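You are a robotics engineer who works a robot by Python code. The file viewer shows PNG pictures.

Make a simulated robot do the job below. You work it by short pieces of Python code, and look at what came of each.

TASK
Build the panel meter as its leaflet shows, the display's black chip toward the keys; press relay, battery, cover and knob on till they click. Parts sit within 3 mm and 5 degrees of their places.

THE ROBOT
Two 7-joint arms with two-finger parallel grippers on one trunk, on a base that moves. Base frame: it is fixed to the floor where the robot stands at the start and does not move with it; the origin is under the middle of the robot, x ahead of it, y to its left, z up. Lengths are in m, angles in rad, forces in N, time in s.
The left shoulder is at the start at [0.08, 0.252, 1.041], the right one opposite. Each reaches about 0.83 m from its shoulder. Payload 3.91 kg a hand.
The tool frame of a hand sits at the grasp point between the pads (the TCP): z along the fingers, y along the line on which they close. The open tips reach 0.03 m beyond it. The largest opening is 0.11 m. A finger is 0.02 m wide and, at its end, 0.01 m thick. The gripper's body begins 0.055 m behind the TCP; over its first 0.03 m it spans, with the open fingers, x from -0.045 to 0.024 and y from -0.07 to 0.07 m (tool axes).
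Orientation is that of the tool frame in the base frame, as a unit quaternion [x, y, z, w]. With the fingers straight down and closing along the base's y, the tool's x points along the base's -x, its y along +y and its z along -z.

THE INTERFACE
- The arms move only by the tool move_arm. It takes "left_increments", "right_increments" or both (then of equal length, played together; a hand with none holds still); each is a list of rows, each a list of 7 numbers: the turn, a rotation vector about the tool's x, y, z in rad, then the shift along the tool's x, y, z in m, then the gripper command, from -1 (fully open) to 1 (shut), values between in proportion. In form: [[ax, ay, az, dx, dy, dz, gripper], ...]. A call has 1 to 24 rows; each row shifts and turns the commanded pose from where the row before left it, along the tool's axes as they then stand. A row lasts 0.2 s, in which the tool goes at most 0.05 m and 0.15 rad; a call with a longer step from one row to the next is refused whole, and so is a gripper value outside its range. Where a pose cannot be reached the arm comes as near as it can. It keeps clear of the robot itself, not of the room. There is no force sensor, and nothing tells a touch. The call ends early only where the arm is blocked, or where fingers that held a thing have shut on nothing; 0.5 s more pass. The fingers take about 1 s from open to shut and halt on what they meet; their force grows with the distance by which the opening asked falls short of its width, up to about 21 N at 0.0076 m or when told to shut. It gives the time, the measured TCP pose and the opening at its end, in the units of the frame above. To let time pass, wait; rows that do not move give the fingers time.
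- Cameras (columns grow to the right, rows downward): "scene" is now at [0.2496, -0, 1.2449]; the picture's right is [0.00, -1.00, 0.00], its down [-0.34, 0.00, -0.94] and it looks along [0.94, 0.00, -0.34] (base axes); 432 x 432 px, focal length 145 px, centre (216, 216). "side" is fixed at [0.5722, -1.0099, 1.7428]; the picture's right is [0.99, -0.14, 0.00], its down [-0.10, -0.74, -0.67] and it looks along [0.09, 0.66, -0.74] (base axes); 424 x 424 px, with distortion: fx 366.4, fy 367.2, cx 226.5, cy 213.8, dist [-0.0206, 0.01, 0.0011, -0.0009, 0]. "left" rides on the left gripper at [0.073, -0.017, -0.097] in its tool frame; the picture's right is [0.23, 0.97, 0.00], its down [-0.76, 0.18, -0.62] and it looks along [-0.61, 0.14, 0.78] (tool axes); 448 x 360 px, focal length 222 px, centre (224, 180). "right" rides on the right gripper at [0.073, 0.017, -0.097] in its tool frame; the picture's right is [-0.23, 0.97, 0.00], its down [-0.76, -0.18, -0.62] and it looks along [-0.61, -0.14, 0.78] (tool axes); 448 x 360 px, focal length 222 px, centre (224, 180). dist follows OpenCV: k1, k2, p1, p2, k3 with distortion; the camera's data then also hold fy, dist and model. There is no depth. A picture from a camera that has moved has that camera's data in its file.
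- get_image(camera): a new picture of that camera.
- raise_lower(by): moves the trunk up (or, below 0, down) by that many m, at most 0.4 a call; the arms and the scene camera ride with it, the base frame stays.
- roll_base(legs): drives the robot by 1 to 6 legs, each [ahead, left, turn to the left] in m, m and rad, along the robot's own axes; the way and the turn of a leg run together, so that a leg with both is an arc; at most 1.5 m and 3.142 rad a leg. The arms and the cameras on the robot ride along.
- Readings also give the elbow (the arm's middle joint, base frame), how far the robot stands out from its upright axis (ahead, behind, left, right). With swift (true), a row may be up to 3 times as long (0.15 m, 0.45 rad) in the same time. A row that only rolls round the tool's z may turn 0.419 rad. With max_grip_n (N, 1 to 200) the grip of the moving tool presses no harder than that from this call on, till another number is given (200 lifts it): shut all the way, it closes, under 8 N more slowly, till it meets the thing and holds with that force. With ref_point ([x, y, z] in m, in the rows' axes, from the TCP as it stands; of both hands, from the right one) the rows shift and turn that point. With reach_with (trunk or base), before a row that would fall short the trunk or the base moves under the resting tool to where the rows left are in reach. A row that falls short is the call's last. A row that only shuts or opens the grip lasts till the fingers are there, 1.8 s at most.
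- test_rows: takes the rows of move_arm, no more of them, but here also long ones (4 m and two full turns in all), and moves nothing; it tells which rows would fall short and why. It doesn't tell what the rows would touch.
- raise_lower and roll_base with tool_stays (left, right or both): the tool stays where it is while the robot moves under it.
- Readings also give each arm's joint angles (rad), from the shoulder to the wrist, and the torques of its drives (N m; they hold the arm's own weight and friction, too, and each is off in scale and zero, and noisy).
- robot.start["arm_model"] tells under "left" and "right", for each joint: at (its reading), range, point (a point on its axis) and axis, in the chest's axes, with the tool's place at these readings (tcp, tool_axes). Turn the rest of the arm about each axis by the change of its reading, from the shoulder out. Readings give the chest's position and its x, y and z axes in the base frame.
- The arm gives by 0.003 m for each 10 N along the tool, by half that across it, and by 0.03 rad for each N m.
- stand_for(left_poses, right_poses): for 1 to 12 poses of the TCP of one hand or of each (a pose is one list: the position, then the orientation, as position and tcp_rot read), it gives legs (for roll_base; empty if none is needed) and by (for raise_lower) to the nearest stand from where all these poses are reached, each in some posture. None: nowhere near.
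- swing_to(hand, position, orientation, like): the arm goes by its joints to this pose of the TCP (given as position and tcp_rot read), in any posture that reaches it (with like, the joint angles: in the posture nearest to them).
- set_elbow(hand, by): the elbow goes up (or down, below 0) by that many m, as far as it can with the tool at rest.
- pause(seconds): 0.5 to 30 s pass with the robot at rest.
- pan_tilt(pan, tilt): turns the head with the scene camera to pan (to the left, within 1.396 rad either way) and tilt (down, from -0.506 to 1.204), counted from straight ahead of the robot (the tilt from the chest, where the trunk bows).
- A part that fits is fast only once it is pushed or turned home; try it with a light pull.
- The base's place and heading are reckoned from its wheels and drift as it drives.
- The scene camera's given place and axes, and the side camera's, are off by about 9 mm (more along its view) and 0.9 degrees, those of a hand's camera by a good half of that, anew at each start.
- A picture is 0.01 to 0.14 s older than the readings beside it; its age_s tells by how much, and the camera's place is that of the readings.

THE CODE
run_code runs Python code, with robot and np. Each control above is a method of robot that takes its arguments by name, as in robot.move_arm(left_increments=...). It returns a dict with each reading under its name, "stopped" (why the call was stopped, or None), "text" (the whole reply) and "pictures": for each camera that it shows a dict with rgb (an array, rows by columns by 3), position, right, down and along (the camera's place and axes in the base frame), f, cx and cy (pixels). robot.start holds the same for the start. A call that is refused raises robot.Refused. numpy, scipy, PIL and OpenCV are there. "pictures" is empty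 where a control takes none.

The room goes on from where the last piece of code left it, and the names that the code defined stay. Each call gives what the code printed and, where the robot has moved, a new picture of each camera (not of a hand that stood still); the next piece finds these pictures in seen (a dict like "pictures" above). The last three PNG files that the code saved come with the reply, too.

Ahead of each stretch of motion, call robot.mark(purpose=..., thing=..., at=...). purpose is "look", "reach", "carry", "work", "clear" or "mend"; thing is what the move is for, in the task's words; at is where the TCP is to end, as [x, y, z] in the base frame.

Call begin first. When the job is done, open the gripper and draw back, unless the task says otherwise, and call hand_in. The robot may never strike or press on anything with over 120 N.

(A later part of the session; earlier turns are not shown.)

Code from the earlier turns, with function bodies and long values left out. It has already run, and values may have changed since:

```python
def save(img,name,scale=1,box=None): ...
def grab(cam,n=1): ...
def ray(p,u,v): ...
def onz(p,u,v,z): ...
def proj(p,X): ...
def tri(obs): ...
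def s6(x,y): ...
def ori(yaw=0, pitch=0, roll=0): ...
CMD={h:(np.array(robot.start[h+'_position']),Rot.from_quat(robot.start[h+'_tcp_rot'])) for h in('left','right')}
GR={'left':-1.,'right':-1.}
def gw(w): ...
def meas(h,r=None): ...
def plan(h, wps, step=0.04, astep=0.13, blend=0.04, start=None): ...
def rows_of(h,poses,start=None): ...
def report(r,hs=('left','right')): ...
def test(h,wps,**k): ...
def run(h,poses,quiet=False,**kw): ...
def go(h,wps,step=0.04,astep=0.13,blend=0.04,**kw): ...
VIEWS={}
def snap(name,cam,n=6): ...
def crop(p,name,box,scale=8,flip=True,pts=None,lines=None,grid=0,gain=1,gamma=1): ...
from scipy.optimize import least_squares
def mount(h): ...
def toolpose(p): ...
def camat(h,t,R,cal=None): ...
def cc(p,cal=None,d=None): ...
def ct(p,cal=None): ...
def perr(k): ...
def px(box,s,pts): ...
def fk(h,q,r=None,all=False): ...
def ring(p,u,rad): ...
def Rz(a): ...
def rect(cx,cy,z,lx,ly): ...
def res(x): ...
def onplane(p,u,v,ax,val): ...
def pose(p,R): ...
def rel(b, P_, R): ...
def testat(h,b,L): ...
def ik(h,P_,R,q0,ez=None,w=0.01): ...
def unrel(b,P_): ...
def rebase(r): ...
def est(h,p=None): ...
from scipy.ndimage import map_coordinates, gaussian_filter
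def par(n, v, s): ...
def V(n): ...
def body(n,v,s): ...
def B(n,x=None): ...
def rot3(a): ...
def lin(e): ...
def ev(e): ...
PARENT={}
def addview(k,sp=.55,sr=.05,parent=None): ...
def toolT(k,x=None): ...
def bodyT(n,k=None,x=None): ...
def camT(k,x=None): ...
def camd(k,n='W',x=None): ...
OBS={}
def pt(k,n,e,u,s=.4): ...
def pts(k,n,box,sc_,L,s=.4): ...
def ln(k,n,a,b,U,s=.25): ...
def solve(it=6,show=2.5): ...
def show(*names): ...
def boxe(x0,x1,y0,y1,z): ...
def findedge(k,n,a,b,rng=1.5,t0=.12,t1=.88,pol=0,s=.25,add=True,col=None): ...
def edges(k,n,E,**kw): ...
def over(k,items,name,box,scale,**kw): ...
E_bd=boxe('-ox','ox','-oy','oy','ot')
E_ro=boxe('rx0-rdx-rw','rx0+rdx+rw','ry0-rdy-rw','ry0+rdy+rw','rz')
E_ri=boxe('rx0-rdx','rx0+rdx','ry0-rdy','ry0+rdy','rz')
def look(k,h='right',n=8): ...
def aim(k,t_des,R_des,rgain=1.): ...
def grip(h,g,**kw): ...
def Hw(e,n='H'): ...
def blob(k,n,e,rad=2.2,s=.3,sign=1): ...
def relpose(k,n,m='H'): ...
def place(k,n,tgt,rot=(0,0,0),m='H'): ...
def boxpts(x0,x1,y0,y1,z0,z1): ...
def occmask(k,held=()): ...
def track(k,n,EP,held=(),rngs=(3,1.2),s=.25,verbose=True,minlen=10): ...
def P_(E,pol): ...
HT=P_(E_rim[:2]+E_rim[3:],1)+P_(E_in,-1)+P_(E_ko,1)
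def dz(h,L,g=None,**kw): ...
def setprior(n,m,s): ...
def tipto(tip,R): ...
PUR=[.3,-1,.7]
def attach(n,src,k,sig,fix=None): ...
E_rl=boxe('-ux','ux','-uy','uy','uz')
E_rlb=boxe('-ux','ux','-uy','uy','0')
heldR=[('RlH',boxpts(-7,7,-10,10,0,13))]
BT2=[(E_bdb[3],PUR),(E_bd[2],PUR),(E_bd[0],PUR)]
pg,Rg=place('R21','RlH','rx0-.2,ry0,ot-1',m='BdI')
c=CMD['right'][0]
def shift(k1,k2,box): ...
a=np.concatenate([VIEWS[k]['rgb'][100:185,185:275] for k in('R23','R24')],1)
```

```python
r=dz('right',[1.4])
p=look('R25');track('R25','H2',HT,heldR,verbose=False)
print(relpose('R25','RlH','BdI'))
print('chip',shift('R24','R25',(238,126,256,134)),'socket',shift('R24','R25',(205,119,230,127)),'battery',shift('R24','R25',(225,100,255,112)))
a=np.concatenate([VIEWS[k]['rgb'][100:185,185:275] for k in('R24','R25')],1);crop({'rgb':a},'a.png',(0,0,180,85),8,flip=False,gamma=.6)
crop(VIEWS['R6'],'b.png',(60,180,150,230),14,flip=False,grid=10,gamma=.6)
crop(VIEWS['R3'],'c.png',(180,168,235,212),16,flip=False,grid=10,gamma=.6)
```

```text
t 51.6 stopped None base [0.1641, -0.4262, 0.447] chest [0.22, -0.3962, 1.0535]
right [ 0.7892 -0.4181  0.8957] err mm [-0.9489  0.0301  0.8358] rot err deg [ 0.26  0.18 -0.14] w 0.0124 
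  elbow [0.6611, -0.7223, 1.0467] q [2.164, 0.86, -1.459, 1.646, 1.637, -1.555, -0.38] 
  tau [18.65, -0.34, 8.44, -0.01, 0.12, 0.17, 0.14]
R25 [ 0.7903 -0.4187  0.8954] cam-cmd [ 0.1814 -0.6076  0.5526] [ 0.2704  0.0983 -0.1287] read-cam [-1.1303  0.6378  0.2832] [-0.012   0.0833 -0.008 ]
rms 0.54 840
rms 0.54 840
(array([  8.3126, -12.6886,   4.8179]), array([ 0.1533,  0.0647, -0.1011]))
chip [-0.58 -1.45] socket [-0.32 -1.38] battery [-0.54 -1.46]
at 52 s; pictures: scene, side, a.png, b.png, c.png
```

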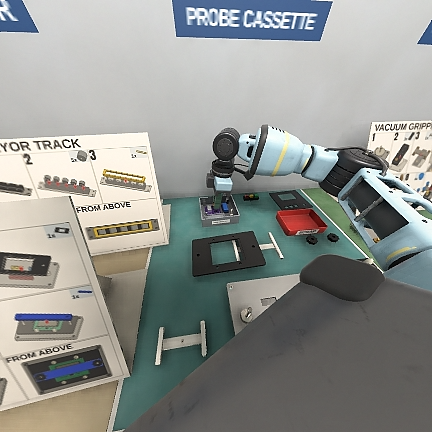

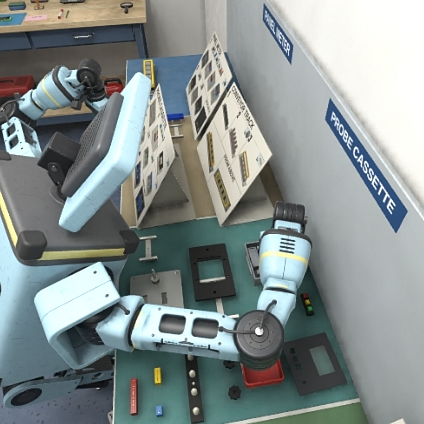

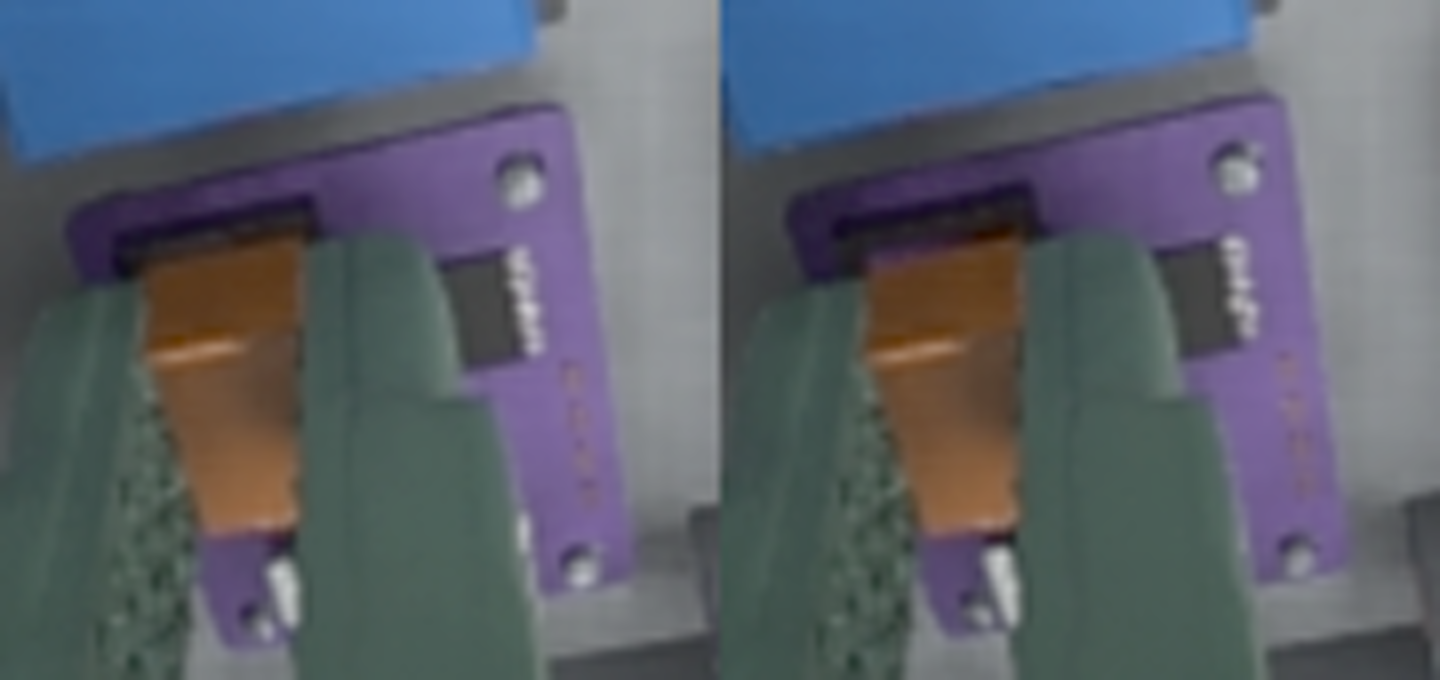

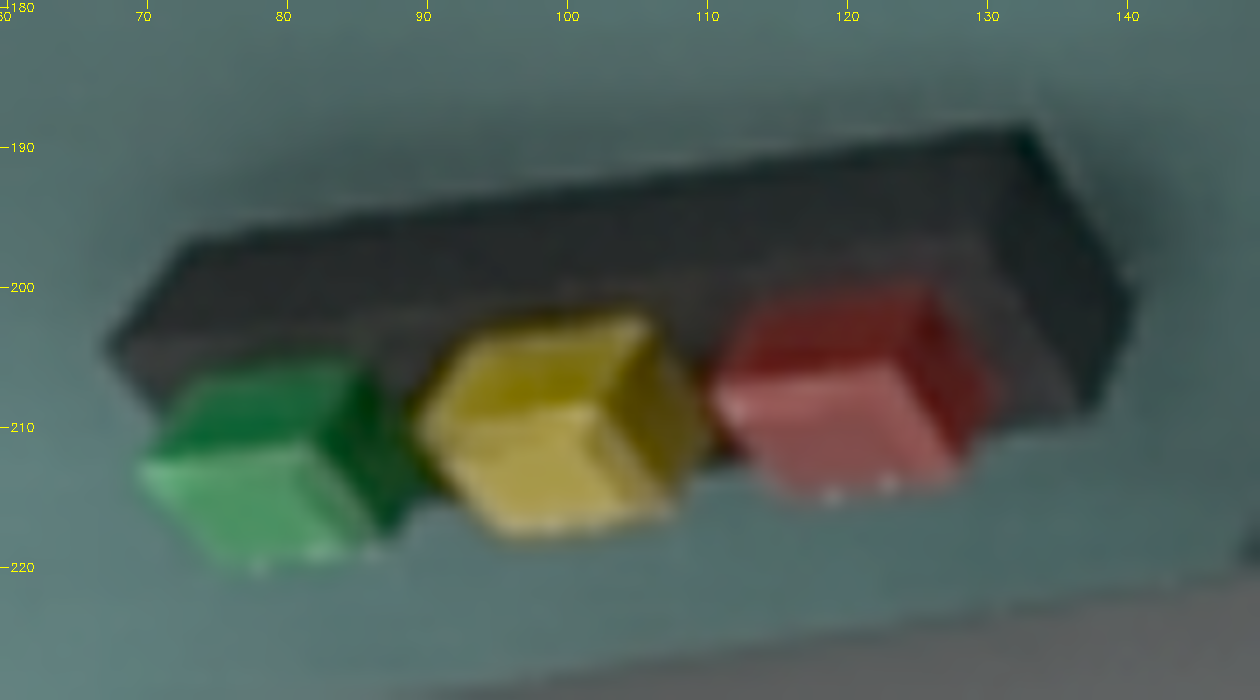

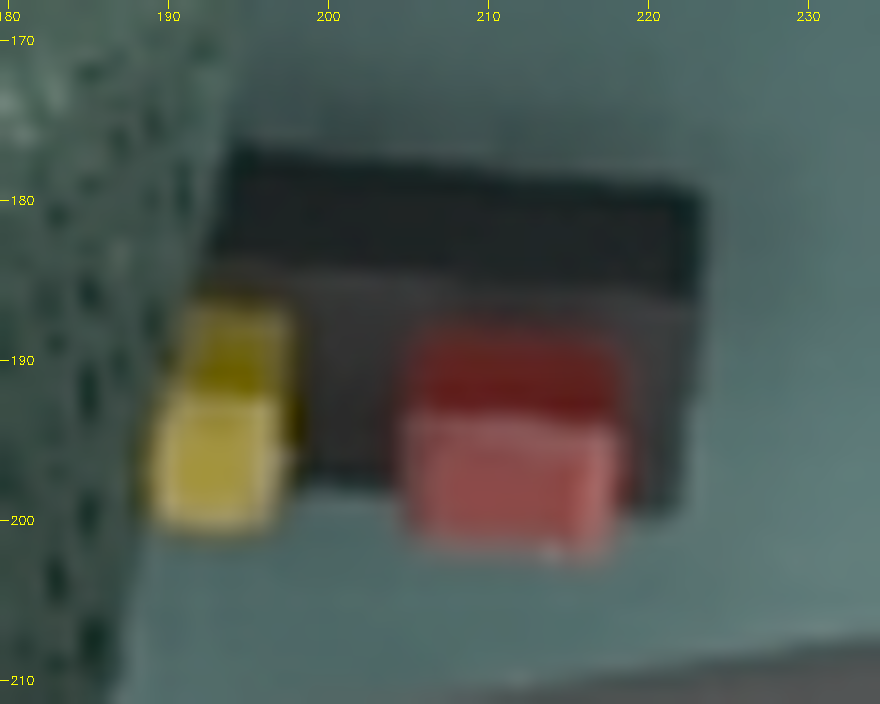

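```python
q=camd('R17','BdH')
for u in[(642,396),(786,362),(822,518),(683,550)]:print(onz(q,*px((150,65),10,u),3.2))
for n,v_,s_ in[('cx0',-13.5,2),('cx1',-4.5,2),('cy0',-14.5,2),('cy1',-3.5,2),('cz',3.2,1)]:par(n,v_,s_)
pts('R17','BdH',(150,65),10,[('cx1,cy0,cz',(642,398)),('cx0,cy0,cz',(786,364)),('cx0,cy1,cz',(822,518)),('cx1,cy1,cz',(683,550))],.5)
E_ch=boxe('cx0','cx1','cy0','cy1','cz');E_rob=boxe('rx0-rdx-rw','rx0+rdx+rw','ry0-rdy-rw','ry0+rdy+rw','ot');E_rib=boxe('rx0-rdx','rx0+rdx','ry0-rdy','ry0+rdy','ot');E_chb=boxe('cx0','cx1','cy0','cy1','ot')
SK=[(E_ch[1],-1),(E_chb[3],-1),(E_rob[3],-1),(E_ro[1],-1),(E_ro[2],-1),(E_rob[0],-1),(E_ri[3],1),(E_ri[0],1),(E_rib[1],1),(E_rib[2],1)]
solve(3)
for k,n in(('R17','BdH'),('R15','BdH'),('R12','Bd')):track(k,n,SK+BT2,rngs=(1.2,))
track('R2','Bd',[(E_rob[3],-1),(E_rob[0],-1),(E_ro[1],-1),(E_ro[2],-1),(E_ri[3],1),(E_ri[0],1),(E_rib[1],1),(E_rib[2],1),(E_ch[1],-1),(E_chb[3],-1)],rngs=(1.2,))
show('ox oy ot rx0 ry0 rdx rdy rw rz cz ux uy')
for k in('R20','R23','R25'):
    n='Bd'+k;PARENT[n]='H2';body(n,[15.6,18.1,7.2,0,0,0],[.6,.6,.15,.05,.05,.5])
    track(k,n,BT2+[(E_rob[3],-1),(E_chb[3],-1)],rngs=(1.5,))
    edges(k,n,[E_rob[3]],pol=-1);edges(k,n,[E_bd[2]],col=PUR,t0=.86,t1=.96);solve(3)
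    show(n);print(relpose(k,'RlH',n))
a=np.concatenate([VIEWS[k]['rgb'][118:148,190:232] for k in('R21','R22')],1);b_=np.concatenate([VIEWS[k]['rgb'][118:148,190:232] for k in('R23','R25')],1)
crop({'rgb':np.concatenate([a,b_],0)},'a.png',(0,0,84,60),16,flip=False,gamma=.6,gain=1.7)
```

```text
[ -6.2983 -16.8386   3.2   ]
[-15.0689 -16.8987   3.2   ]
[-15.0533  -5.8805   3.2   ]
[-6.0609 -5.7643  3.2   ]
rms 0.54 848
R17 BdH [None, '50/0.3', '35/0.0', None, '5/0.0', '24/-0.2', '8/0.7', '8/-0.3', '30/0.2', '22/-0.3', '11/0.1', '6/-0.1', '15/0.0']
rms 0.57 870
  big ('R17', 'BdH') rx0+rdx+rw,ry0+rdy+rw,rz|rx0+rdx+rw,ry0-rdy-rw,rz [ 3.5 -1.8]
  big ('R17', 'BdH') rx0+rdx,ry0-rdy,rz|rx0-rdx,ry0-rdy,rz [ 4.2 -0.5]
R15 BdH [None, '50/0.0', '36/-0.1', None, '6/0.2', '24/0.0', '8/0.3', '9/0.0', '29/0.0', '22/-0.1', '11/0.0', '6/-0.1', '15/-0.1']
rms 0.58 886
  big ('R15', 'BdH') rx0+rdx+rw,ry0+rdy+rw,rz|rx0+rdx+rw,ry0-rdy-rw,rz [ 3.3 -1.3]
  big ('R15', 'BdH') rx0+rdx,ry0-rdy,rz|rx0-rdx,ry0-rdy,rz [ 2.9 -1. ]
  big ('R17', 'BdH') rx0+rdx+rw,ry0+rdy+rw,rz|rx0+rdx+rw,ry0-rdy-rw,rz [ 3.5 -1.4]
  big ('R17', 'BdH') rx0+rdx,ry0-rdy,rz|rx0-rdx,ry0-rdy,rz [ 3.9 -0.7]
R12 Bd [None, '46/-0.1', '44/0.0', None, '19/-0.1', '22/-0.2', '17/-0.1', '16/-0.1', '44/-0.2', '27/0.0', '15/0.0', '14/0.0', '18/0.0']
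rms 0.59 902
  big ('R15', 'BdH') rx0+rdx+rw,ry0+rdy+rw,rz|rx0+rdx+rw,ry0-rdy-rw,rz [ 3.3 -1.2]
  big ('R15', 'BdH') rx0+rdx,ry0-rdy,rz|rx0-rdx,ry0-rdy,rz [ 3.  -0.9]
  big ('R17', 'BdH') rx0+rdx+rw,ry0+rdy+rw,rz|rx0+rdx+rw,ry0-rdy-rw,rz [ 3.6 -1.4]
  big ('R17', 'BdH') rx0+rdx,ry0-rdy,rz|rx0-rdx,ry0-rdy,rz [ 4.  -0.6]
R2 Bd ['42/-0.3', '47/-0.2', '27/-0.1', '26/-0.2', '18/0.1', '17/0.2', '57/0.0', '51/0.1', None, '62/0.0']
rms 0.59 920
  big ('R15', 'BdH') rx0+rdx+rw,ry0+rdy+rw,rz|rx0+rdx+rw,ry0-rdy-rw,rz [ 3.5 -1. ]
  big ('R15', 'BdH') rx0+rdx,ry0-rdy,rz|rx0-rdx,ry0-rdy,rz [ 2.9 -1. ]
  big ('R17', 'BdH') rx0+rdx+rw,ry0+rdy+rw,rz|rx0+rdx+rw,ry0-rdy-rw,rz [ 3.8 -1.2]
  big ('R17', 'BdH') rx0+rdx,ry0-rdy,rz|rx0-rdx,ry0-rdy,rz [ 3.8 -0.7]
ox=21.95(0.07) oy=27.89(0.13) ot=1.51(0.23) rx0=8.92(0.06) ry0=-13.22(0.11) rdx=6.90(0.05) rdy=10.38(0.06) rw=2.08(0.08) rz=4.87(0.30) cz=2.33(0.43) ux=6.75(0.08) uy=10.20(0.09)
R20 BdR20 ['10/0.0', '-', '15/-0.1', '26/-0.1', '-']
rms 0.59 926
  big ('R15', 'BdH') rx0+rdx+rw,ry0+rdy+rw,rz|rx0+rdx+rw,ry0-rdy-rw,rz [ 3.5 -1. ]
  big ('R15', 'BdH') rx0+rdx,ry0-rdy,rz|rx0-rdx,ry0-rdy,rz [ 2.9 -1. ]
  big ('R17', 'BdH') rx0+rdx+rw,ry0+rdy+rw,rz|rx0+rdx+rw,ry0-rdy-rw,rz [ 3.8 -1.1]
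  big ('R17', 'BdH') rx0+rdx,ry0-rdy,rz|rx0-rdx,ry0-rdy,rz [ 3.8 -0.7]
R20 BdR20 [(25.0, -0.1, 0.2)]
R20 BdR20 [(5.0, 0.1, 0.0)]
rms 0.59 928
  big ('R15', 'BdH') rx0+rdx+rw,ry0+rdy+rw,rz|rx0+rdx+rw,ry0-rdy-rw,rz [ 3.5 -1. ]
  big ('R15', 'BdH') rx0+rdx,ry0-rdy,rz|rx0-rdx,ry0-rdy,rz [ 2.9 -1. ]
  big ('R17', 'BdH') rx0+rdx+rw,ry0+rdy+rw,rz|rx0+rdx+rw,ry0-rdy-rw,rz [ 3.8 -1.1]
  big ('R17', 'BdH') rx0+rdx,ry0-rdy,rz|rx0-rdx,ry0-rdy,rz [ 3.8 -0.7]
BdR20 [15.53 18.07  7.19  0.    0.01 -0.03] +- [0.13 0.2  0.15 0.05 0.05 0.21]
(array([  9.5308, -12.7342,  11.7031]), array([ 0.097 ,  0.1496, -0.0364]))
R23 BdR23 ['9/-0.5', '-', '14/-0.2', '20/-0.6', '-']
rms 0.59 934
  big ('R15', 'BdH') rx0+rdx+rw,ry0+rdy+rw,rz|rx0+rdx+rw,ry0-rdy-rw,rz [ 3.5 -1. ]
  big ('R15', 'BdH') rx0+rdx,ry0-rdy,rz|rx0-rdx,ry0-rdy,rz [ 2.9 -1. ]
  big ('R17', 'BdH') rx0+rdx+rw,ry0+rdy+rw,rz|rx0+rdx+rw,ry0-rdy-rw,rz [ 3.8 -1.1]
  big ('R17', 'BdH') rx0+rdx,ry0-rdy,rz|rx0-rdx,ry0-rdy,rz [ 3.9 -0.7]
R23 BdR23 [(19.0, -0.1, 0.0)]
R23 BdR23 [(5.0, -0.1, 0.0)]
rms 0.59 936
  big ('R15', 'BdH') rx0+rdx+rw,ry0+rdy+rw,rz|rx0+rdx+rw,ry0-rdy-rw,rz [ 3.5 -1. ]
  big ('R15', 'BdH') rx0+rdx,ry0-rdy,rz|rx0-rdx,ry0-rdy,rz [ 2.9 -1. ]
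  big ('R17', 'BdH') rx0+rdx+rw,ry0+rdy+rw,rz|rx0+rdx+rw,ry0-rdy-rw,rz [ 3.8 -1.1]
  big ('R17', 'BdH') rx0+rdx,ry0-rdy,rz|rx0-rdx,ry0-rdy,rz [ 3.9 -0.7]
BdR23 [15.49 17.72  7.19  0.    0.    0.02] +- [0.13 0.21 0.15 0.05 0.05 0.2 ]
(array([  8.5792, -12.421 ,   2.2532]), array([ 0.2174, -0.304 , -0.0884]))
R25 BdR25 ['9/-0.4', '-', '14/0.0', '22/-0.4', '-']
rms 0.59 942
  big ('R15', 'BdH') rx0+rdx+rw,ry0+rdy+rw,rz|rx0+rdx+rw,ry0-rdy-rw,rz [ 3.5 -1. ]
  big ('R15', 'BdH') rx0+rdx,ry0-rdy,rz|rx0-rdx,ry0-rdy,rz [ 2.9 -1. ]
  big ('R17', 'BdH') rx0+rdx+rw,ry0+rdy+rw,rz|rx0+rdx+rw,ry0-rdy-rw,rz [ 3.8 -1.1]
  big ('R17', 'BdH') rx0+rdx,ry0-rdy,rz|rx0-rdx,ry0-rdy,rz [ 3.9 -0.7]
R25 BdR25 [(23.0, 0.0, 0.1)]
R25 BdR25 [(4.0, 0.7, 0.0)]
rms 0.59 944
  big ('R15', 'BdH') rx0+rdx+rw,ry0+rdy+rw,rz|rx0+rdx+rw,ry0-rdy-rw,rz [ 3.5 -1. ]
  big ('R15', 'BdH') rx0+rdx,ry0-rdy,rz|rx0-rdx,ry0-rdy,rz [ 2.9 -1. ]
  big ('R17', 'BdH') rx0+rdx+rw,ry0+rdy+rw,rz|rx0+rdx+rw,ry0-rdy-rw,rz [ 3.8 -1.1]
  big ('R17', 'BdH') rx0+rdx,ry0-rdy,rz|rx0-rdx,ry0-rdy,rz [ 3.9 -0.7]
BdR25 [15.48 17.89  7.14  0.    0.    0.04] +- [0.13 0.2  0.15 0.05 0.05 0.2 ]
(array([  8.3962, -12.5454,   5.0545]), array([ 0.1514,  0.0588, -0.1102]))
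at 52 s; pictures: a.png
```

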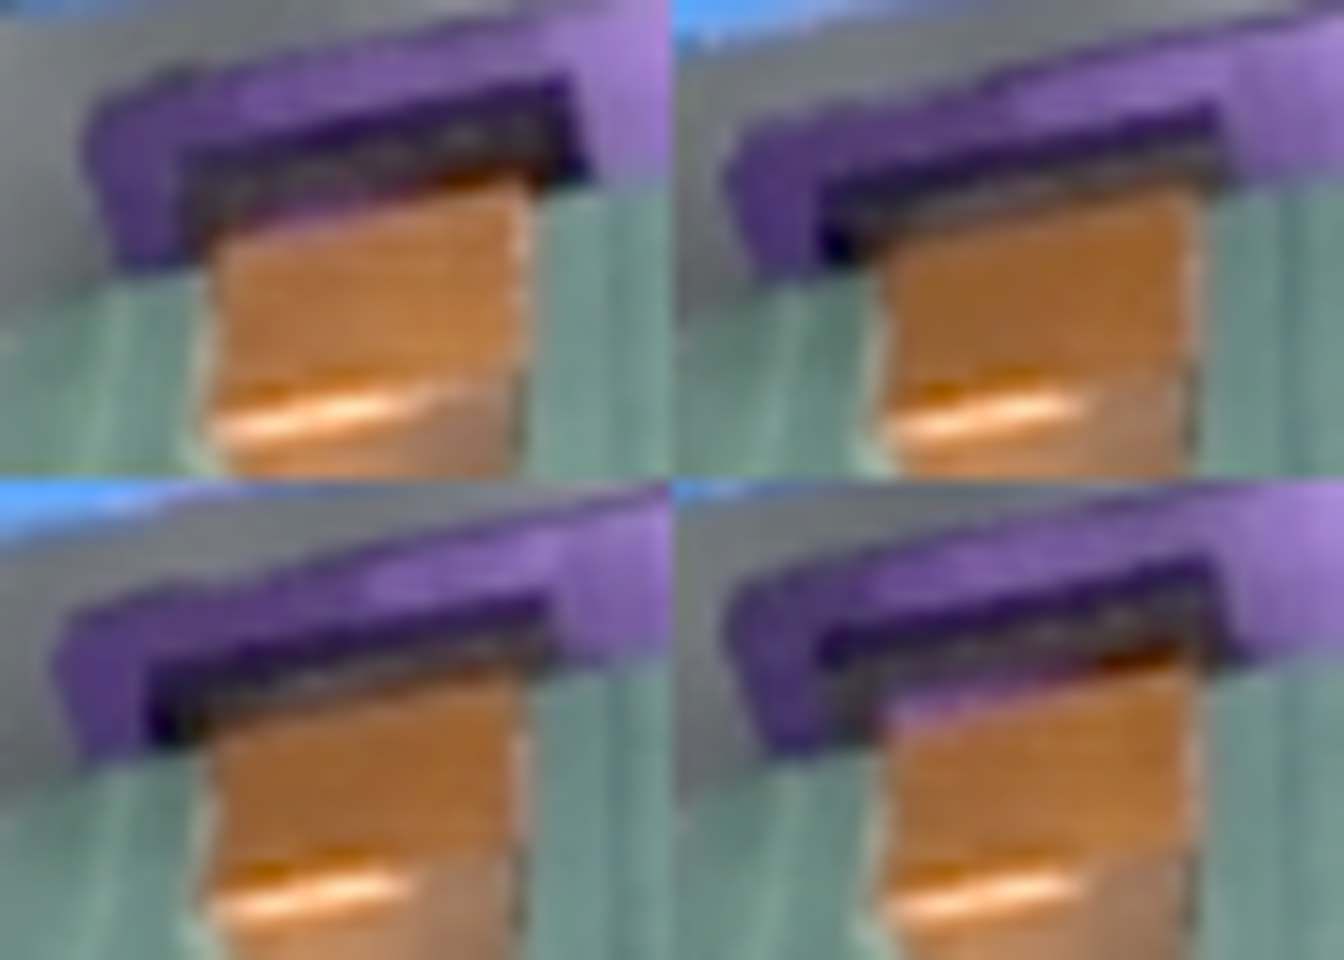

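```python
for k in('R15','R17'):
    for e in(E_ro[2],E_ri[3]):OBS[(k,'BdH')].pop(e[0]+'|'+e[1],None)
robot.mark(purpose='mend',thing='relay',at=[0.790,-0.419,0.892])
pg,Rg=place('R25','RlH','rx0,ry0,rz+1.5',m='BdR25');c=CMD['right'][0]
r=run('right',[(c+[0,0,.004],Rg,1.),(np.r_[pg[:2],c[2]+.006],Rg,1.),(np.r_[pg[:2],c[2]+.003],Rg,1.),(pg-[0,0,.0005],Rg,1.)])
p=look('R26');track('R26','H2',HT,heldR,verbose=False)
print(relpose('R26','RlH','BdR25'),ev('rx0,ry0,rz'))
over('R26',[('BdR25',E_ri[3:]+E_ro[3:])],'a.png',(185,110,245,155),16,gamma=.6,gain=1.6)
```

```text
shift [ 0.52 -0.56  1.25] turn [-0.15 -0.07  0.11]
t 52.7 stopped None base [0.1641, -0.4262, 0.447] chest [0.2201, -0.3962, 1.0535]
right [ 0.7906 -0.4176  0.8947] err mm [-0.0703  1.0892 -0.9167] rot err deg [-0.16  0.28  0.24] w 0.0124 
  elbow [0.6639, -0.719, 1.045] q [2.164, 0.853, -1.459, 1.635, 1.637, -1.567, -0.393] 
  tau [18.29, 0.6, 8.12, 0.32, 0.04, 0.26, 0.14]
R26 [ 0.7889 -0.4174  0.8959] cam-cmd [-1.7431  1.2443  0.243 ] [-0.1317  0.2966  0.2945] read-cam [ 1.6728 -0.1551 -1.1598] [-0.0299 -0.0151 -0.0513]
rms 0.55 944
rms 0.56 948
  big ('R26', 'H2') -hx,-hy,hh|-hx,hy,hh [ 3.6 -1. ]
(array([  7.5704, -12.7511,   5.4847]), array([-0.4392,  0.1942,  0.3704])) [  8.9387 -13.2023   4.6687]
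at 53 s; pictures: scene, side, a.png
```

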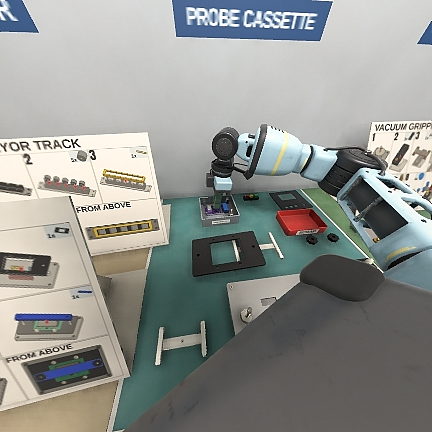

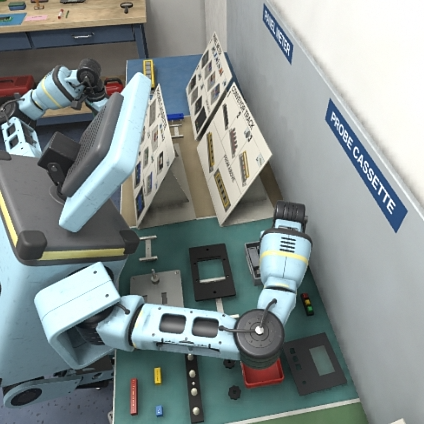

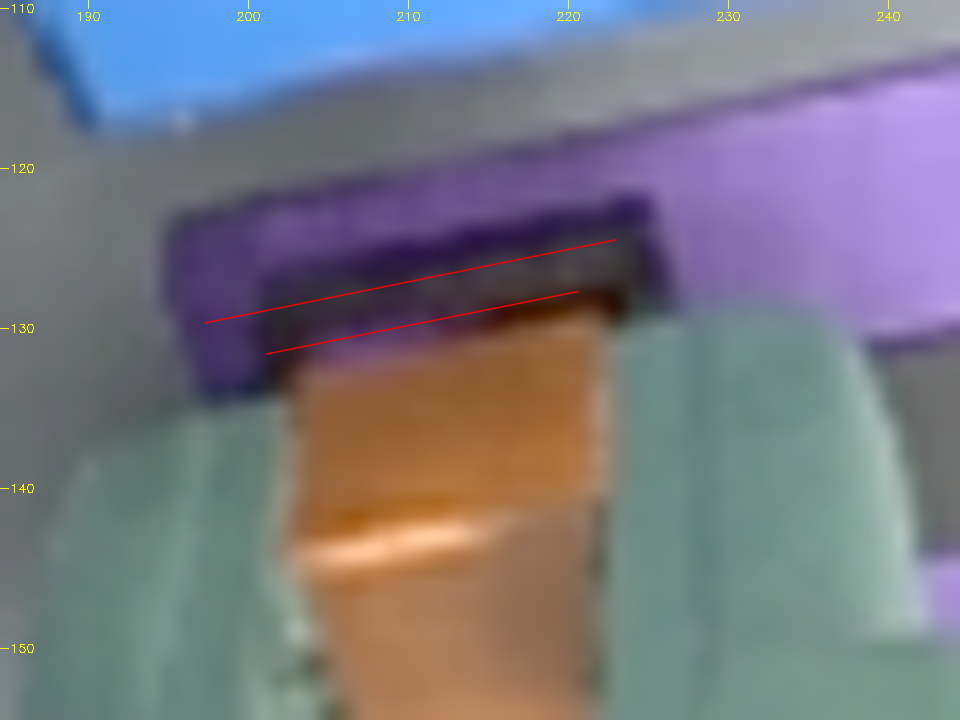

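```python
OBS.pop(('R26','H2'));track('R26','H2',HT,heldR,rngs=(5.5,2,1.2))
print(relpose('R26','RlH','BdR25'),ev('rx0,ry0,rz'));show('vR26 vR25 vR21')
for k in('R21','R22','R23','R24','R25'):print(k,relpose(k,'RlH','BdR25'))
over('R26',[('BdR25',E_ri[3:]+E_ro[3:]+E_rob[3:])],'a.png',(185,110,245,155),16,gamma=.6,gain=1.6)
```

```text
R26 H2 ['71/-4.1', '-', '81/0.1', '130/-3.9', '-', '35/3.1', '85/-0.1', '112/-3.2', '107/-0.0', '114/2.9', '121/-0.1']
rms 0.55 954
R26 H2 ['71/-0.1', '-', '81/0.1', '131/0.0', '-', '35/0.0', '87/0.0', '112/-0.2', '110/0.0', '115/0.0', '123/-0.1']
rms 0.55 954
R26 H2 ['71/0.0', '-', '81/0.2', '131/0.1', '-', '35/0.0', '87/0.0', '112/-0.1', '110/0.1', '115/0.0', '123/-0.2']
rms 0.55 954
(array([  9.4449, -12.6151,   5.2801]), array([-0.3879,  0.1975,  0.4073])) [  8.9345 -13.1991   4.6696]
vR26 [ 2.14 -0.42  0.34  0.01  0.01 -0.07] +- [0.16 0.16 0.18 0.04 0.05 0.03]
vR25 [ 0.68  0.28 -0.11  0.    0.   -0.06] +- [0.16 0.16 0.18 0.04 0.05 0.03]
vR21 [ 1.29 -0.18 -0.61  0.    0.   -0.04] +- [0.17 0.16 0.21 0.05 0.05 0.04]
R21 (array([  9.2871, -13.1992,   6.2591]), array([ 0.0839,  0.0578, -0.1225]))
R22 (array([  8.5624, -12.5536,   2.7206]), array([ 0.2168,  0.0293, -0.1469]))
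R23 (array([  8.5792, -12.5754,   2.3507]), array([ 0.216 , -0.3042, -0.1155]))
R24 (array([  8.4921, -12.486 ,   3.1859]), array([ 0.1121,  0.0402, -0.1564]))
R25 (array([  8.3868, -12.5062,   5.0114]), array([ 0.152 ,  0.058 , -0.1132]))
at 53 s; pictures: a.png
```

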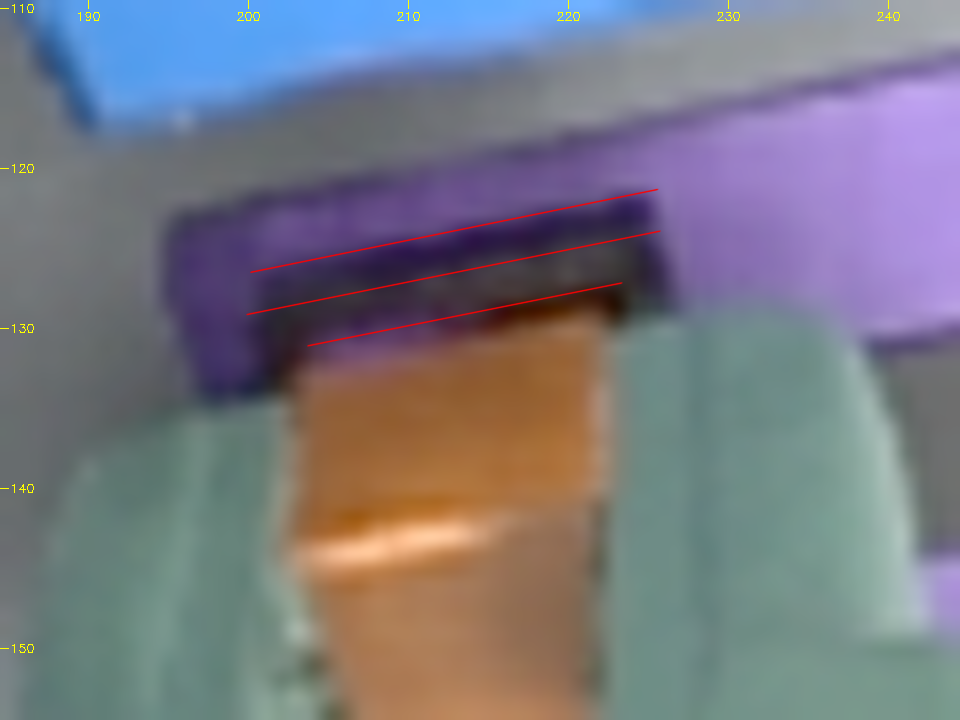

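```python
def nudge(h,L,m='H2',**kw):
    c,R=CMD[h];Rh=bodyT(m)[0]
    return run(h,[(c+Rh@np.array(d)/1e3,R,GR[h]) for d in L],**kw)
r=nudge('right',[(-.35,-.8,0),(-.35,-.8,-1.2),(-.35,-.8,-2.4)])
p=look('R27');track('R27','H2',HT,heldR,rngs=(5.5,1.5),verbose=False)
print(relpose('R27','RlH','BdR25'),ev('rx0,ry0,rz'))
over('R27',[('BdR25',E_ri[3:]+E_rob[3:])],'a.png',(185,110,245,155),16,gamma=.6,gain=1.6)
```

```text
t 53.6 stopped None base [0.1641, -0.4262, 0.447] chest [0.2199, -0.396, 1.0535]
right [ 0.7905 -0.4196  0.8924] err mm [ 0.1426 -0.0955 -0.8168] rot err deg [0.08 0.21 0.24] w 0.0124 
  elbow [0.6606, -0.7193, 1.044] q [2.161, 0.857, -1.457, 1.641, 1.634, -1.562, -0.393] 
  tau [17.65, 1.17, 7.93, -0.01, -0.01, -0.14, 0.14]
R27 [ 0.7916 -0.4196  0.8939] cam-cmd [ 1.2843 -0.0739  0.6537] [0.0045 0.2651 0.1168] read-cam [-1.1416 -0.0216 -1.4705] [ 0.0789 -0.0583  0.1207]
rms 0.54 970
rms 0.54 972
(array([  9.1867, -13.3321,   3.6688]), array([-0.2378,  0.1352,  0.3567])) [  8.9352 -13.1995   4.667 ]
at 54 s; pictures: scene, side, a.png
```

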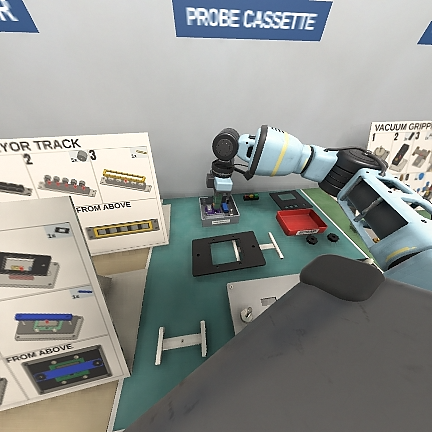

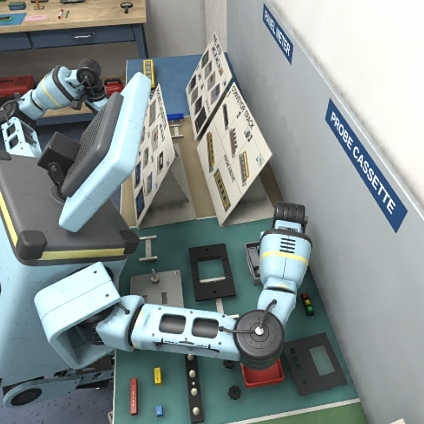

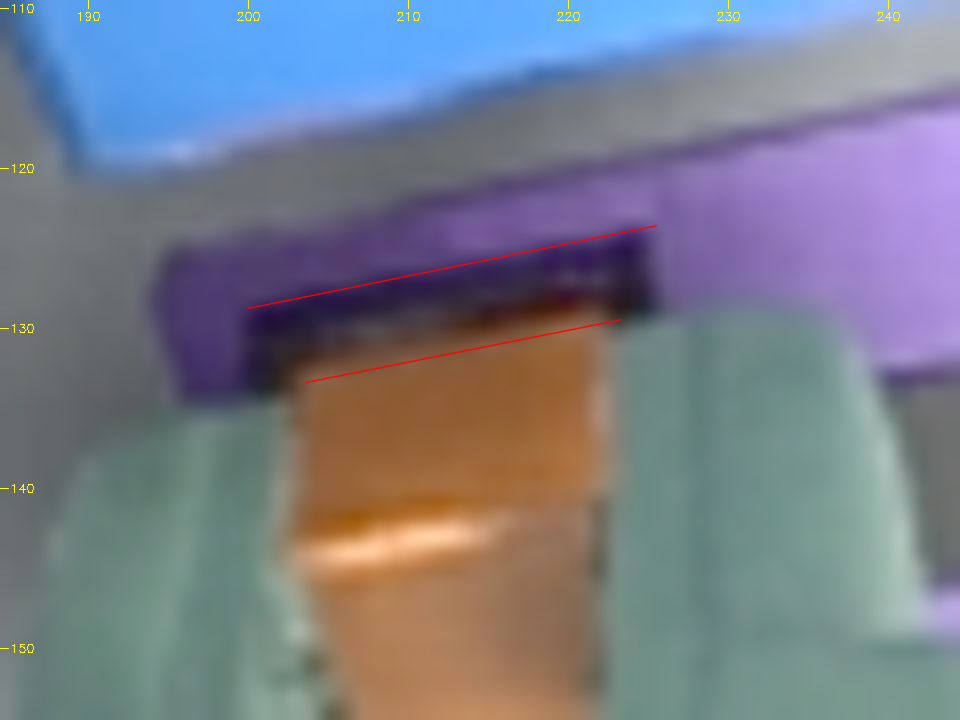

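```python
def prof(k,n,a,b,t0,t1,col,lo=-8,hi=8):
    q=camd(k,n);u=proj(q,[ev(a),ev(b)]);d=u[1]-u[0];nn=np.array([-d[1],d[0]])/np.linalg.norm(d)
    of=np.arange(lo,hi+.01,.05);ts=np.linspace(t0,t1,30);Pp=u[0]+ts[:,None,None]*d+of[None,:,None]*nn
    im=np.asarray(q['rgb'],float)@np.array(col,float)
    return of,map_coordinates(im,[Pp[...,1],Pp[...,0]],order=3).mean(0)
for k in['R19','R20','R21','R22','R23','R24','R25','R26','R27']:
    of,I=prof(k,'RlH',*E_rlb[3],.15,.85,[1,0,-1],-3,3);g=gaussian_filter(np.gradient(I),6);e1=of[g.argmax()]
    of,I=prof(k,'RlH',*E_rl[3],.1,.6,[1,1,1],-3,3);e2=of[gaussian_filter(I,4).argmax()]
    of,I=prof(k,'RlH',*E_rl[1],.55,.9,[1,0,-1],-3,3);e3=of[gaussian_filter(np.gradient(I),6).argmax()]
    u=proj(camd(k,'BdR25'),ev('rx0,ry0-rdy,rz'))[0];w=proj(camd(k,'RlH'),[ev(E_rlb[3][0]),ev(E_rlb[3][1])]);d=w[1]-w[0];nn=np.array([-d[1],d[0]])/np.linalg.norm(d)
    print(k,'bottom %.2f glint %.2f far %.2f  socket inner edge %.2f'%(e1,e2,e3,(u-w[0])@nn),relpose(k,'RlH','BdR25')[0].round(2))
for k in['R18']:
    of,I=prof(k,'Rl',*E_rlb[3],.15,.85,[1,0,-1],-3,3);print(of[gaussian_filter(np.gradient(I),6).argmax()])
    of,I=prof(k,'Rl',*E_rl[3],.15,.85,[0,0,1],-3,3);print(of[gaussian_filter(np.gradient(I),6).argmax()])
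    of,I=prof(k,'Rl',*E_rl[1],.15,.85,[1,0,-1],-3,3);print(of[gaussian_filter(np.gradient(I),6).argmax()])
    of,I=prof(k,'Rl',*E_rl[2],.15,.85,[1,0,-1],-3,3);print('side',of[gaussian_filter(np.gradient(I),6).argmax()])
for k in['R19','R20','R27']:
    of,I=prof(k,'RlH',*E_rl[2],.15,.85,[1,-1,0],-3,3);print('side',of[gaussian_filter(np.gradient(I),6).argmax()])
for k in['R20','R21','R25','R26','R22','R23','R27']:
    of,I=prof(k,'BdR25',*E_ri[3],.1,.6,[0,1,0],-7,2);of,J=prof(k,'BdR25',*E_ri[3],.1,.6,[0,0,1],-7,2);print(k,I[::10].round().astype(int),'\n   ',J[::10].round().astype(int))
show('RlH Rl')
```

```text
R19 bottom 0.20 glint 0.75 far -0.05  socket inner edge -341.28 [40.38 99.03 -7.76]
R20 bottom -0.10 glint 0.70 far 0.05  socket inner edge -6.71 [  9.55 -12.53  11.78]
R21 bottom 0.20 glint 0.75 far -0.10  socket inner edge -1.52 [  9.27 -13.19   6.24]
R22 bottom 0.35 glint 0.75 far -0.15  socket inner edge 0.60 [  8.55 -12.54   2.7 ]
R23 bottom 0.50 glint 0.75 far -0.20  socket inner edge 0.93 [  8.56 -12.57   2.33]
R24 bottom -0.05 glint 0.75 far -0.20  socket inner edge 0.10 [  8.48 -12.48   3.17]
R25 bottom 0.10 glint 0.75 far -0.20  socket inner edge -1.37 [  8.37 -12.5    4.99]
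R26 bottom 0.15 glint 0.75 far -0.10  socket inner edge -1.52 [  9.43 -12.61   5.26]
R27 bottom -0.30 glint 0.75 far -0.15  socket inner edge 0.71 [  9.19 -13.33   3.67]
0.19999999999998863
-1.0658141036401503e-14
0.09999999999998899
side 0.09999999999998899
side -0.45000000000000906
side -0.15000000000001013
side -0.15000000000001013
R20 [15 15 16 15 12  7  4  4  7 12 16 17 17 16 14 12 10  9  9] 
    [33 33 33 31 26 19 14 12 13 17 20 20 20 20 21 21 22 23 24]
R21 [16 16 17 15 11  6  4  3  5  7  9  9  9  8  8  9 13 19 25] 
    [42 42 41 37 30 22 16 12 11 11 12 12 12 13 14 15 18 21 22]
R25 [17 17 17 12  7  3  2  4  6  8  9  9  8  9 10 13 16 20 23] 
    [45 44 41 33 24 17 12 11 11 12 13 13 15 18 21 24 25 25 22]
R26 [16 16 15 11  6  3  3  4  6  8  8  7  6  7  8  8 10 15 19] 
    [41 40 38 31 23 16 13 12 12 12 11 11 12 14 17 18 18 19 19]
R22 [12 13 11  8  4  3  3  5  9 12 13 12 12 14 18 20 21 20 20] 
    [33 32 29 23 17 12 10 10 12 14 13 11  9  9 10 10  9  8  7]
R23 [11 12 10  7  4  3  3  5  8 11 12 11 11 14 18 21 22 21 21] 
    [32 31 28 22 16 12 10 10 11 13 12 10  8  9 11 11 10  8  7]
R27 [13 14 12  8  5  3  4  6  8 10 10 10 13 17 20 21 21 21 21] 
    [35 35 31 25 18 14 12 12 13 12 10  8  8 10 11 11  9  9  8]
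RlH [  0.47  -0.   -35.53  -7.97   0.15 -90.  ] +- [0.24 0.15 0.29 0.3  0.2  0.2 ]
Rl [ 832.62 -300.13  847.85    0.     -0.      1.54] +- [0.43 0.43 0.39 0.03 0.03 0.41]
at 54 s; pictures: none, as the robot has not moved
```

```python
r=nudge('right',[(-.2,1.3,0),(-.2,1.3,-.5),(-.2,1.3,-2),(-.2,1.3,-3.6)])
p=look('R28');track('R28','H2',HT,heldR,rngs=(5.5,1.5),verbose=False)
print(relpose('R28','RlH','BdR25'),ev('rx0,ry0,rz'))
over('R28',[('BdR25',E_ri[3:]+E_rob[3:])],'a.png',(185,110,245,155),16,gamma=.6,gain=1.6)
```

```text
t 54.6 stopped None base [0.1641, -0.4262, 0.447] chest [0.2198, -0.3962, 1.0536]
right [ 0.7912 -0.419   0.8935] err mm [ 1.1024 -0.7847  3.8832] rot err deg [-0.16  0.28  0.24] w 0.0124 
  elbow [0.6611, -0.7209, 1.0484] q [2.157, 0.853, -1.457, 1.637, 1.632, -1.562, -0.393] 
  tau [15.92, 0.01, 7.1, -0.02, 0.03, 0.25, 0.17]
R28 [ 0.7911 -0.4184  0.8921] cam-cmd [ 0.9682 -0.1639  2.443 ] [-0.1398  0.2391  0.1932] read-cam [ 0.1341 -0.6208  1.4402] [-0.0216  0.0425  0.0498]
rms 0.54 988
rms 0.54 988
(array([  9.3348, -12.5454,   2.5543]), array([-0.4008,  0.1473,  0.3848])) [  8.9352 -13.199    4.6642]
at 55 s; pictures: scene, side, a.png
```

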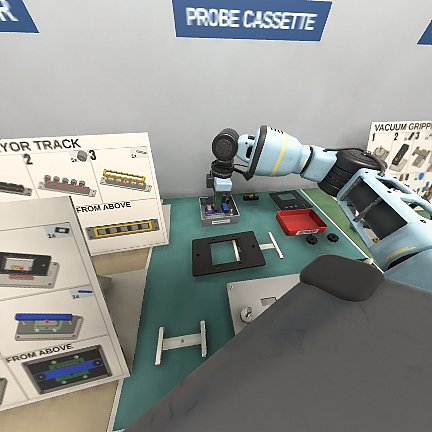

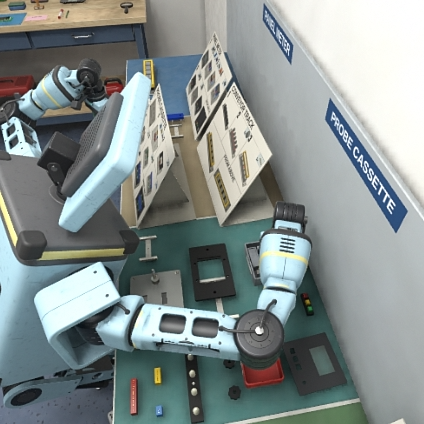

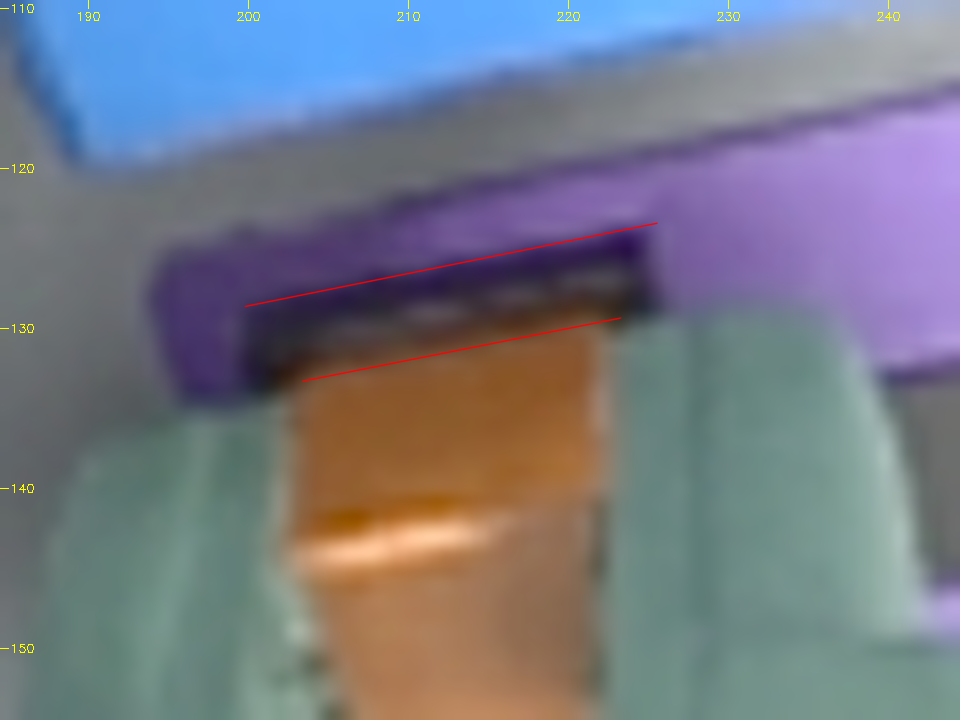

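```python
r=nudge('right',[(0,0,3.2),(-.3,.6,3.6)])
p=look('R29');track('R29','H2',HT,heldR,rngs=(5.5,1.5),verbose=False)
print(relpose('R29','RlH','BdR25'),ev('rx0,ry0,rz'))
over('R29',[('BdR25',E_ri[3:]+E_rob[3:])],'a.png',(185,110,245,155),16,gamma=.6,gain=1.6)
```

```text
t 55.4 stopped None base [0.1641, -0.4262, 0.447] chest [0.2201, -0.3962, 1.0535]
right [ 0.7908 -0.4184  0.8926] err mm [ 1.0293 -0.7705 -0.6168] rot err deg [-0.16  0.28  0.24] w 0.0124 
  elbow [0.6611, -0.7209, 1.0484] q [2.159, 0.855, -1.456, 1.637, 1.634, -1.566, -0.393] 
  tau [18.98, 0.02, 8.22, -0.08, 0.15, 0.13, 0.16]
R29 [ 0.7905 -0.418   0.8934] cam-cmd [ 0.7448 -0.3647  0.2208] [-0.1532  0.2491  0.2168] read-cam [ 0.2845 -0.4058 -0.8376] [-0.0083  0.0325  0.0262]
rms 0.54 1004
rms 0.54 1006
(array([  9.2117, -12.7077,   3.4623]), array([-0.4041,  0.1581,  0.4148])) [  8.9343 -13.1988   4.666 ]
at 55 s; pictures: scene, side, a.png
```

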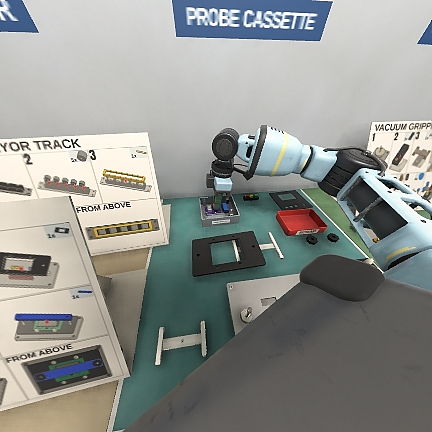

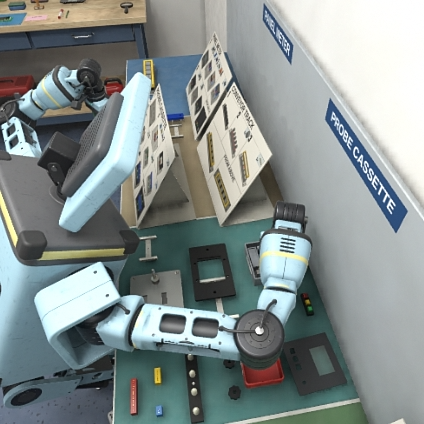

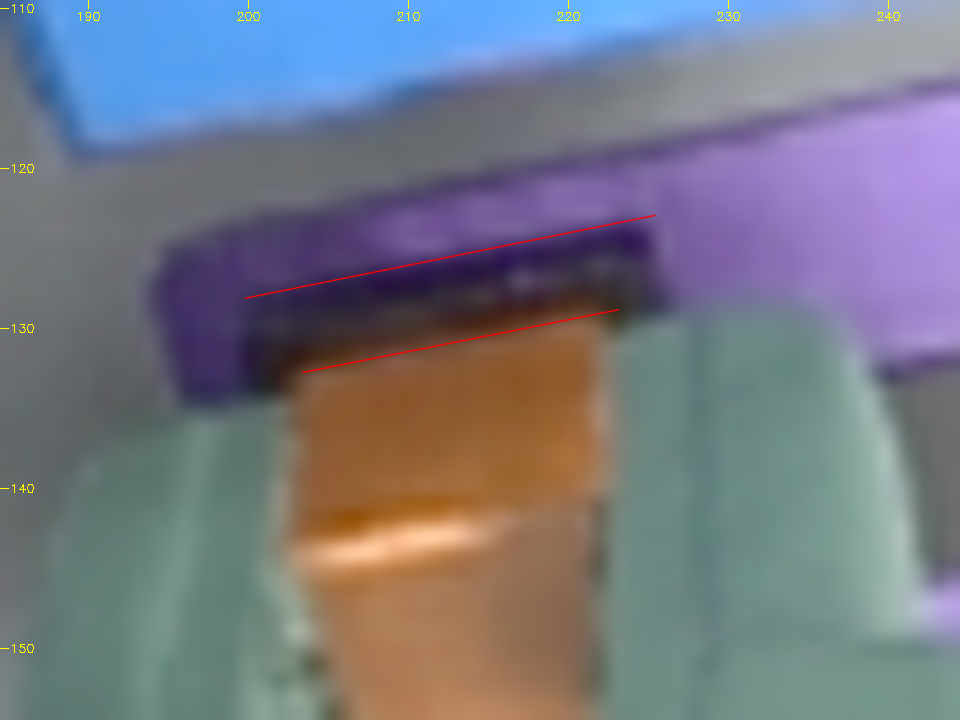

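```python
r=nudge('right',[(-.15,1.0,0)])
p=look('R30');track('R30','H2',HT,heldR,rngs=(5.5,1.5),verbose=False)
print(relpose('R30','RlH','BdR25'),ev('rx0,ry0,rz'))
print('chip',shift('R29','R30',(238,126,256,134)),'socket',shift('R29','R30',(205,119,230,127)),'battery',shift('R29','R30',(225,100,255,112)))
over('R30',[('BdR25',E_ri[3:]+E_rob[3:])],'a.png',(185,110,245,155),16,gamma=.6,gain=1.6)
```

```text
t 55.7 stopped None base [0.1641, -0.4262, 0.447] chest [0.2201, -0.3962, 1.0535]
right [ 0.789  -0.4176  0.8939] err mm [-0.5749 -0.9626  0.6833] rot err deg [-0.16  0.28  0.24] w 0.0124 
  elbow [0.6613, -0.7202, 1.0486] q [2.159, 0.853, -1.456, 1.641, 1.632, -1.566, -0.387] 
  tau [18.28, -0.17, 8.25, 0.38, 0.09, 0.21, 0.2]
R30 [ 0.7892 -0.4171  0.893 ] cam-cmd [-0.3494 -0.457  -0.2635] [-0.1443  0.238   0.1547] read-cam [-0.2255 -0.5056  0.9468] [-0.0171  0.0437  0.0883]
rms 0.54 1024
rms 0.54 1024
(array([  8.5097, -11.6219,   3.5019]), array([-0.3996,  0.1384,  0.4039])) [  8.9325 -13.1979   4.6682]
chip [-0.95 -0.9 ] socket [-1.13 -0.78] battery [-1.5  -1.49]
at 56 s; pictures: scene, side, a.png
```

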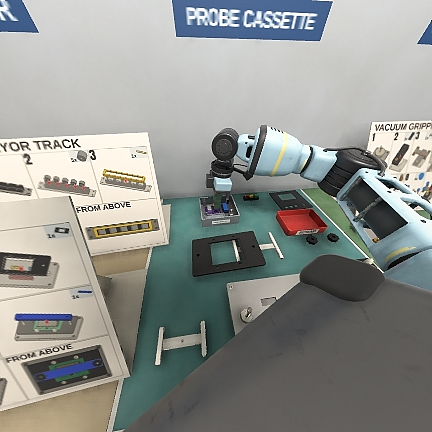

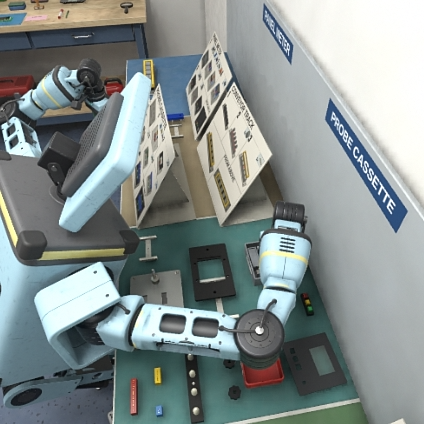

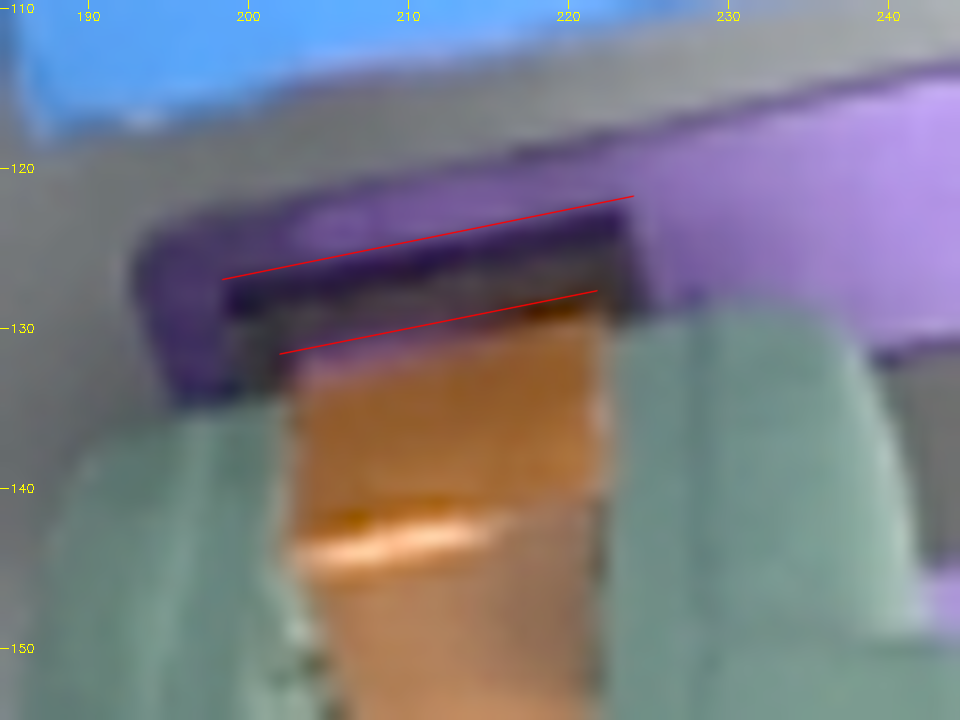

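```python
r=nudge('right',[(.3,-.15,-1),(.3,-.3,-2.5),(.3,-.3,-4)])
p=look('R31');track('R31','H2',HT,heldR,rngs=(5.5,1.5),verbose=False)
print(relpose('R31','RlH','BdR25'),ev('rx0,ry0,rz'))
over('R31',[('BdR25',E_ri[3:]+E_rob[3:])],'a.png',(185,110,245,155),16,gamma=.6,gain=1.6)
```

```text
t 56.6 stopped None base [0.1641, -0.4262, 0.447] chest [0.2207, -0.3968, 1.0538]
right [ 0.7903 -0.4172  0.8936] err mm [ 0.4119 -0.2764  4.3833] rot err deg [0.   0.12 0.23] w 0.0124 
  elbow [0.6615, -0.7184, 1.0444] q [2.155, 0.853, -1.456, 1.639, 1.628, -1.562, -0.389] 
  tau [15.58, -0.6, 6.52, 0.0, 0.1, 0.25, 0.12]
R31 [ 0.7905 -0.4173  0.892 ] cam-cmd [ 0.5885 -0.3866  2.8276] [-0.0881  0.2071  0.1517] read-cam [-0.1765  0.1102  1.5557] [ 0.0926 -0.083   0.0804]
rms 0.54 1042
rms 0.54 1042
(array([  8.6945, -11.4163,   2.4887]), array([-0.3272,  0.0673,  0.4078])) [  8.9324 -13.1976   4.6682]
at 57 s; pictures: scene, side, a.png
```

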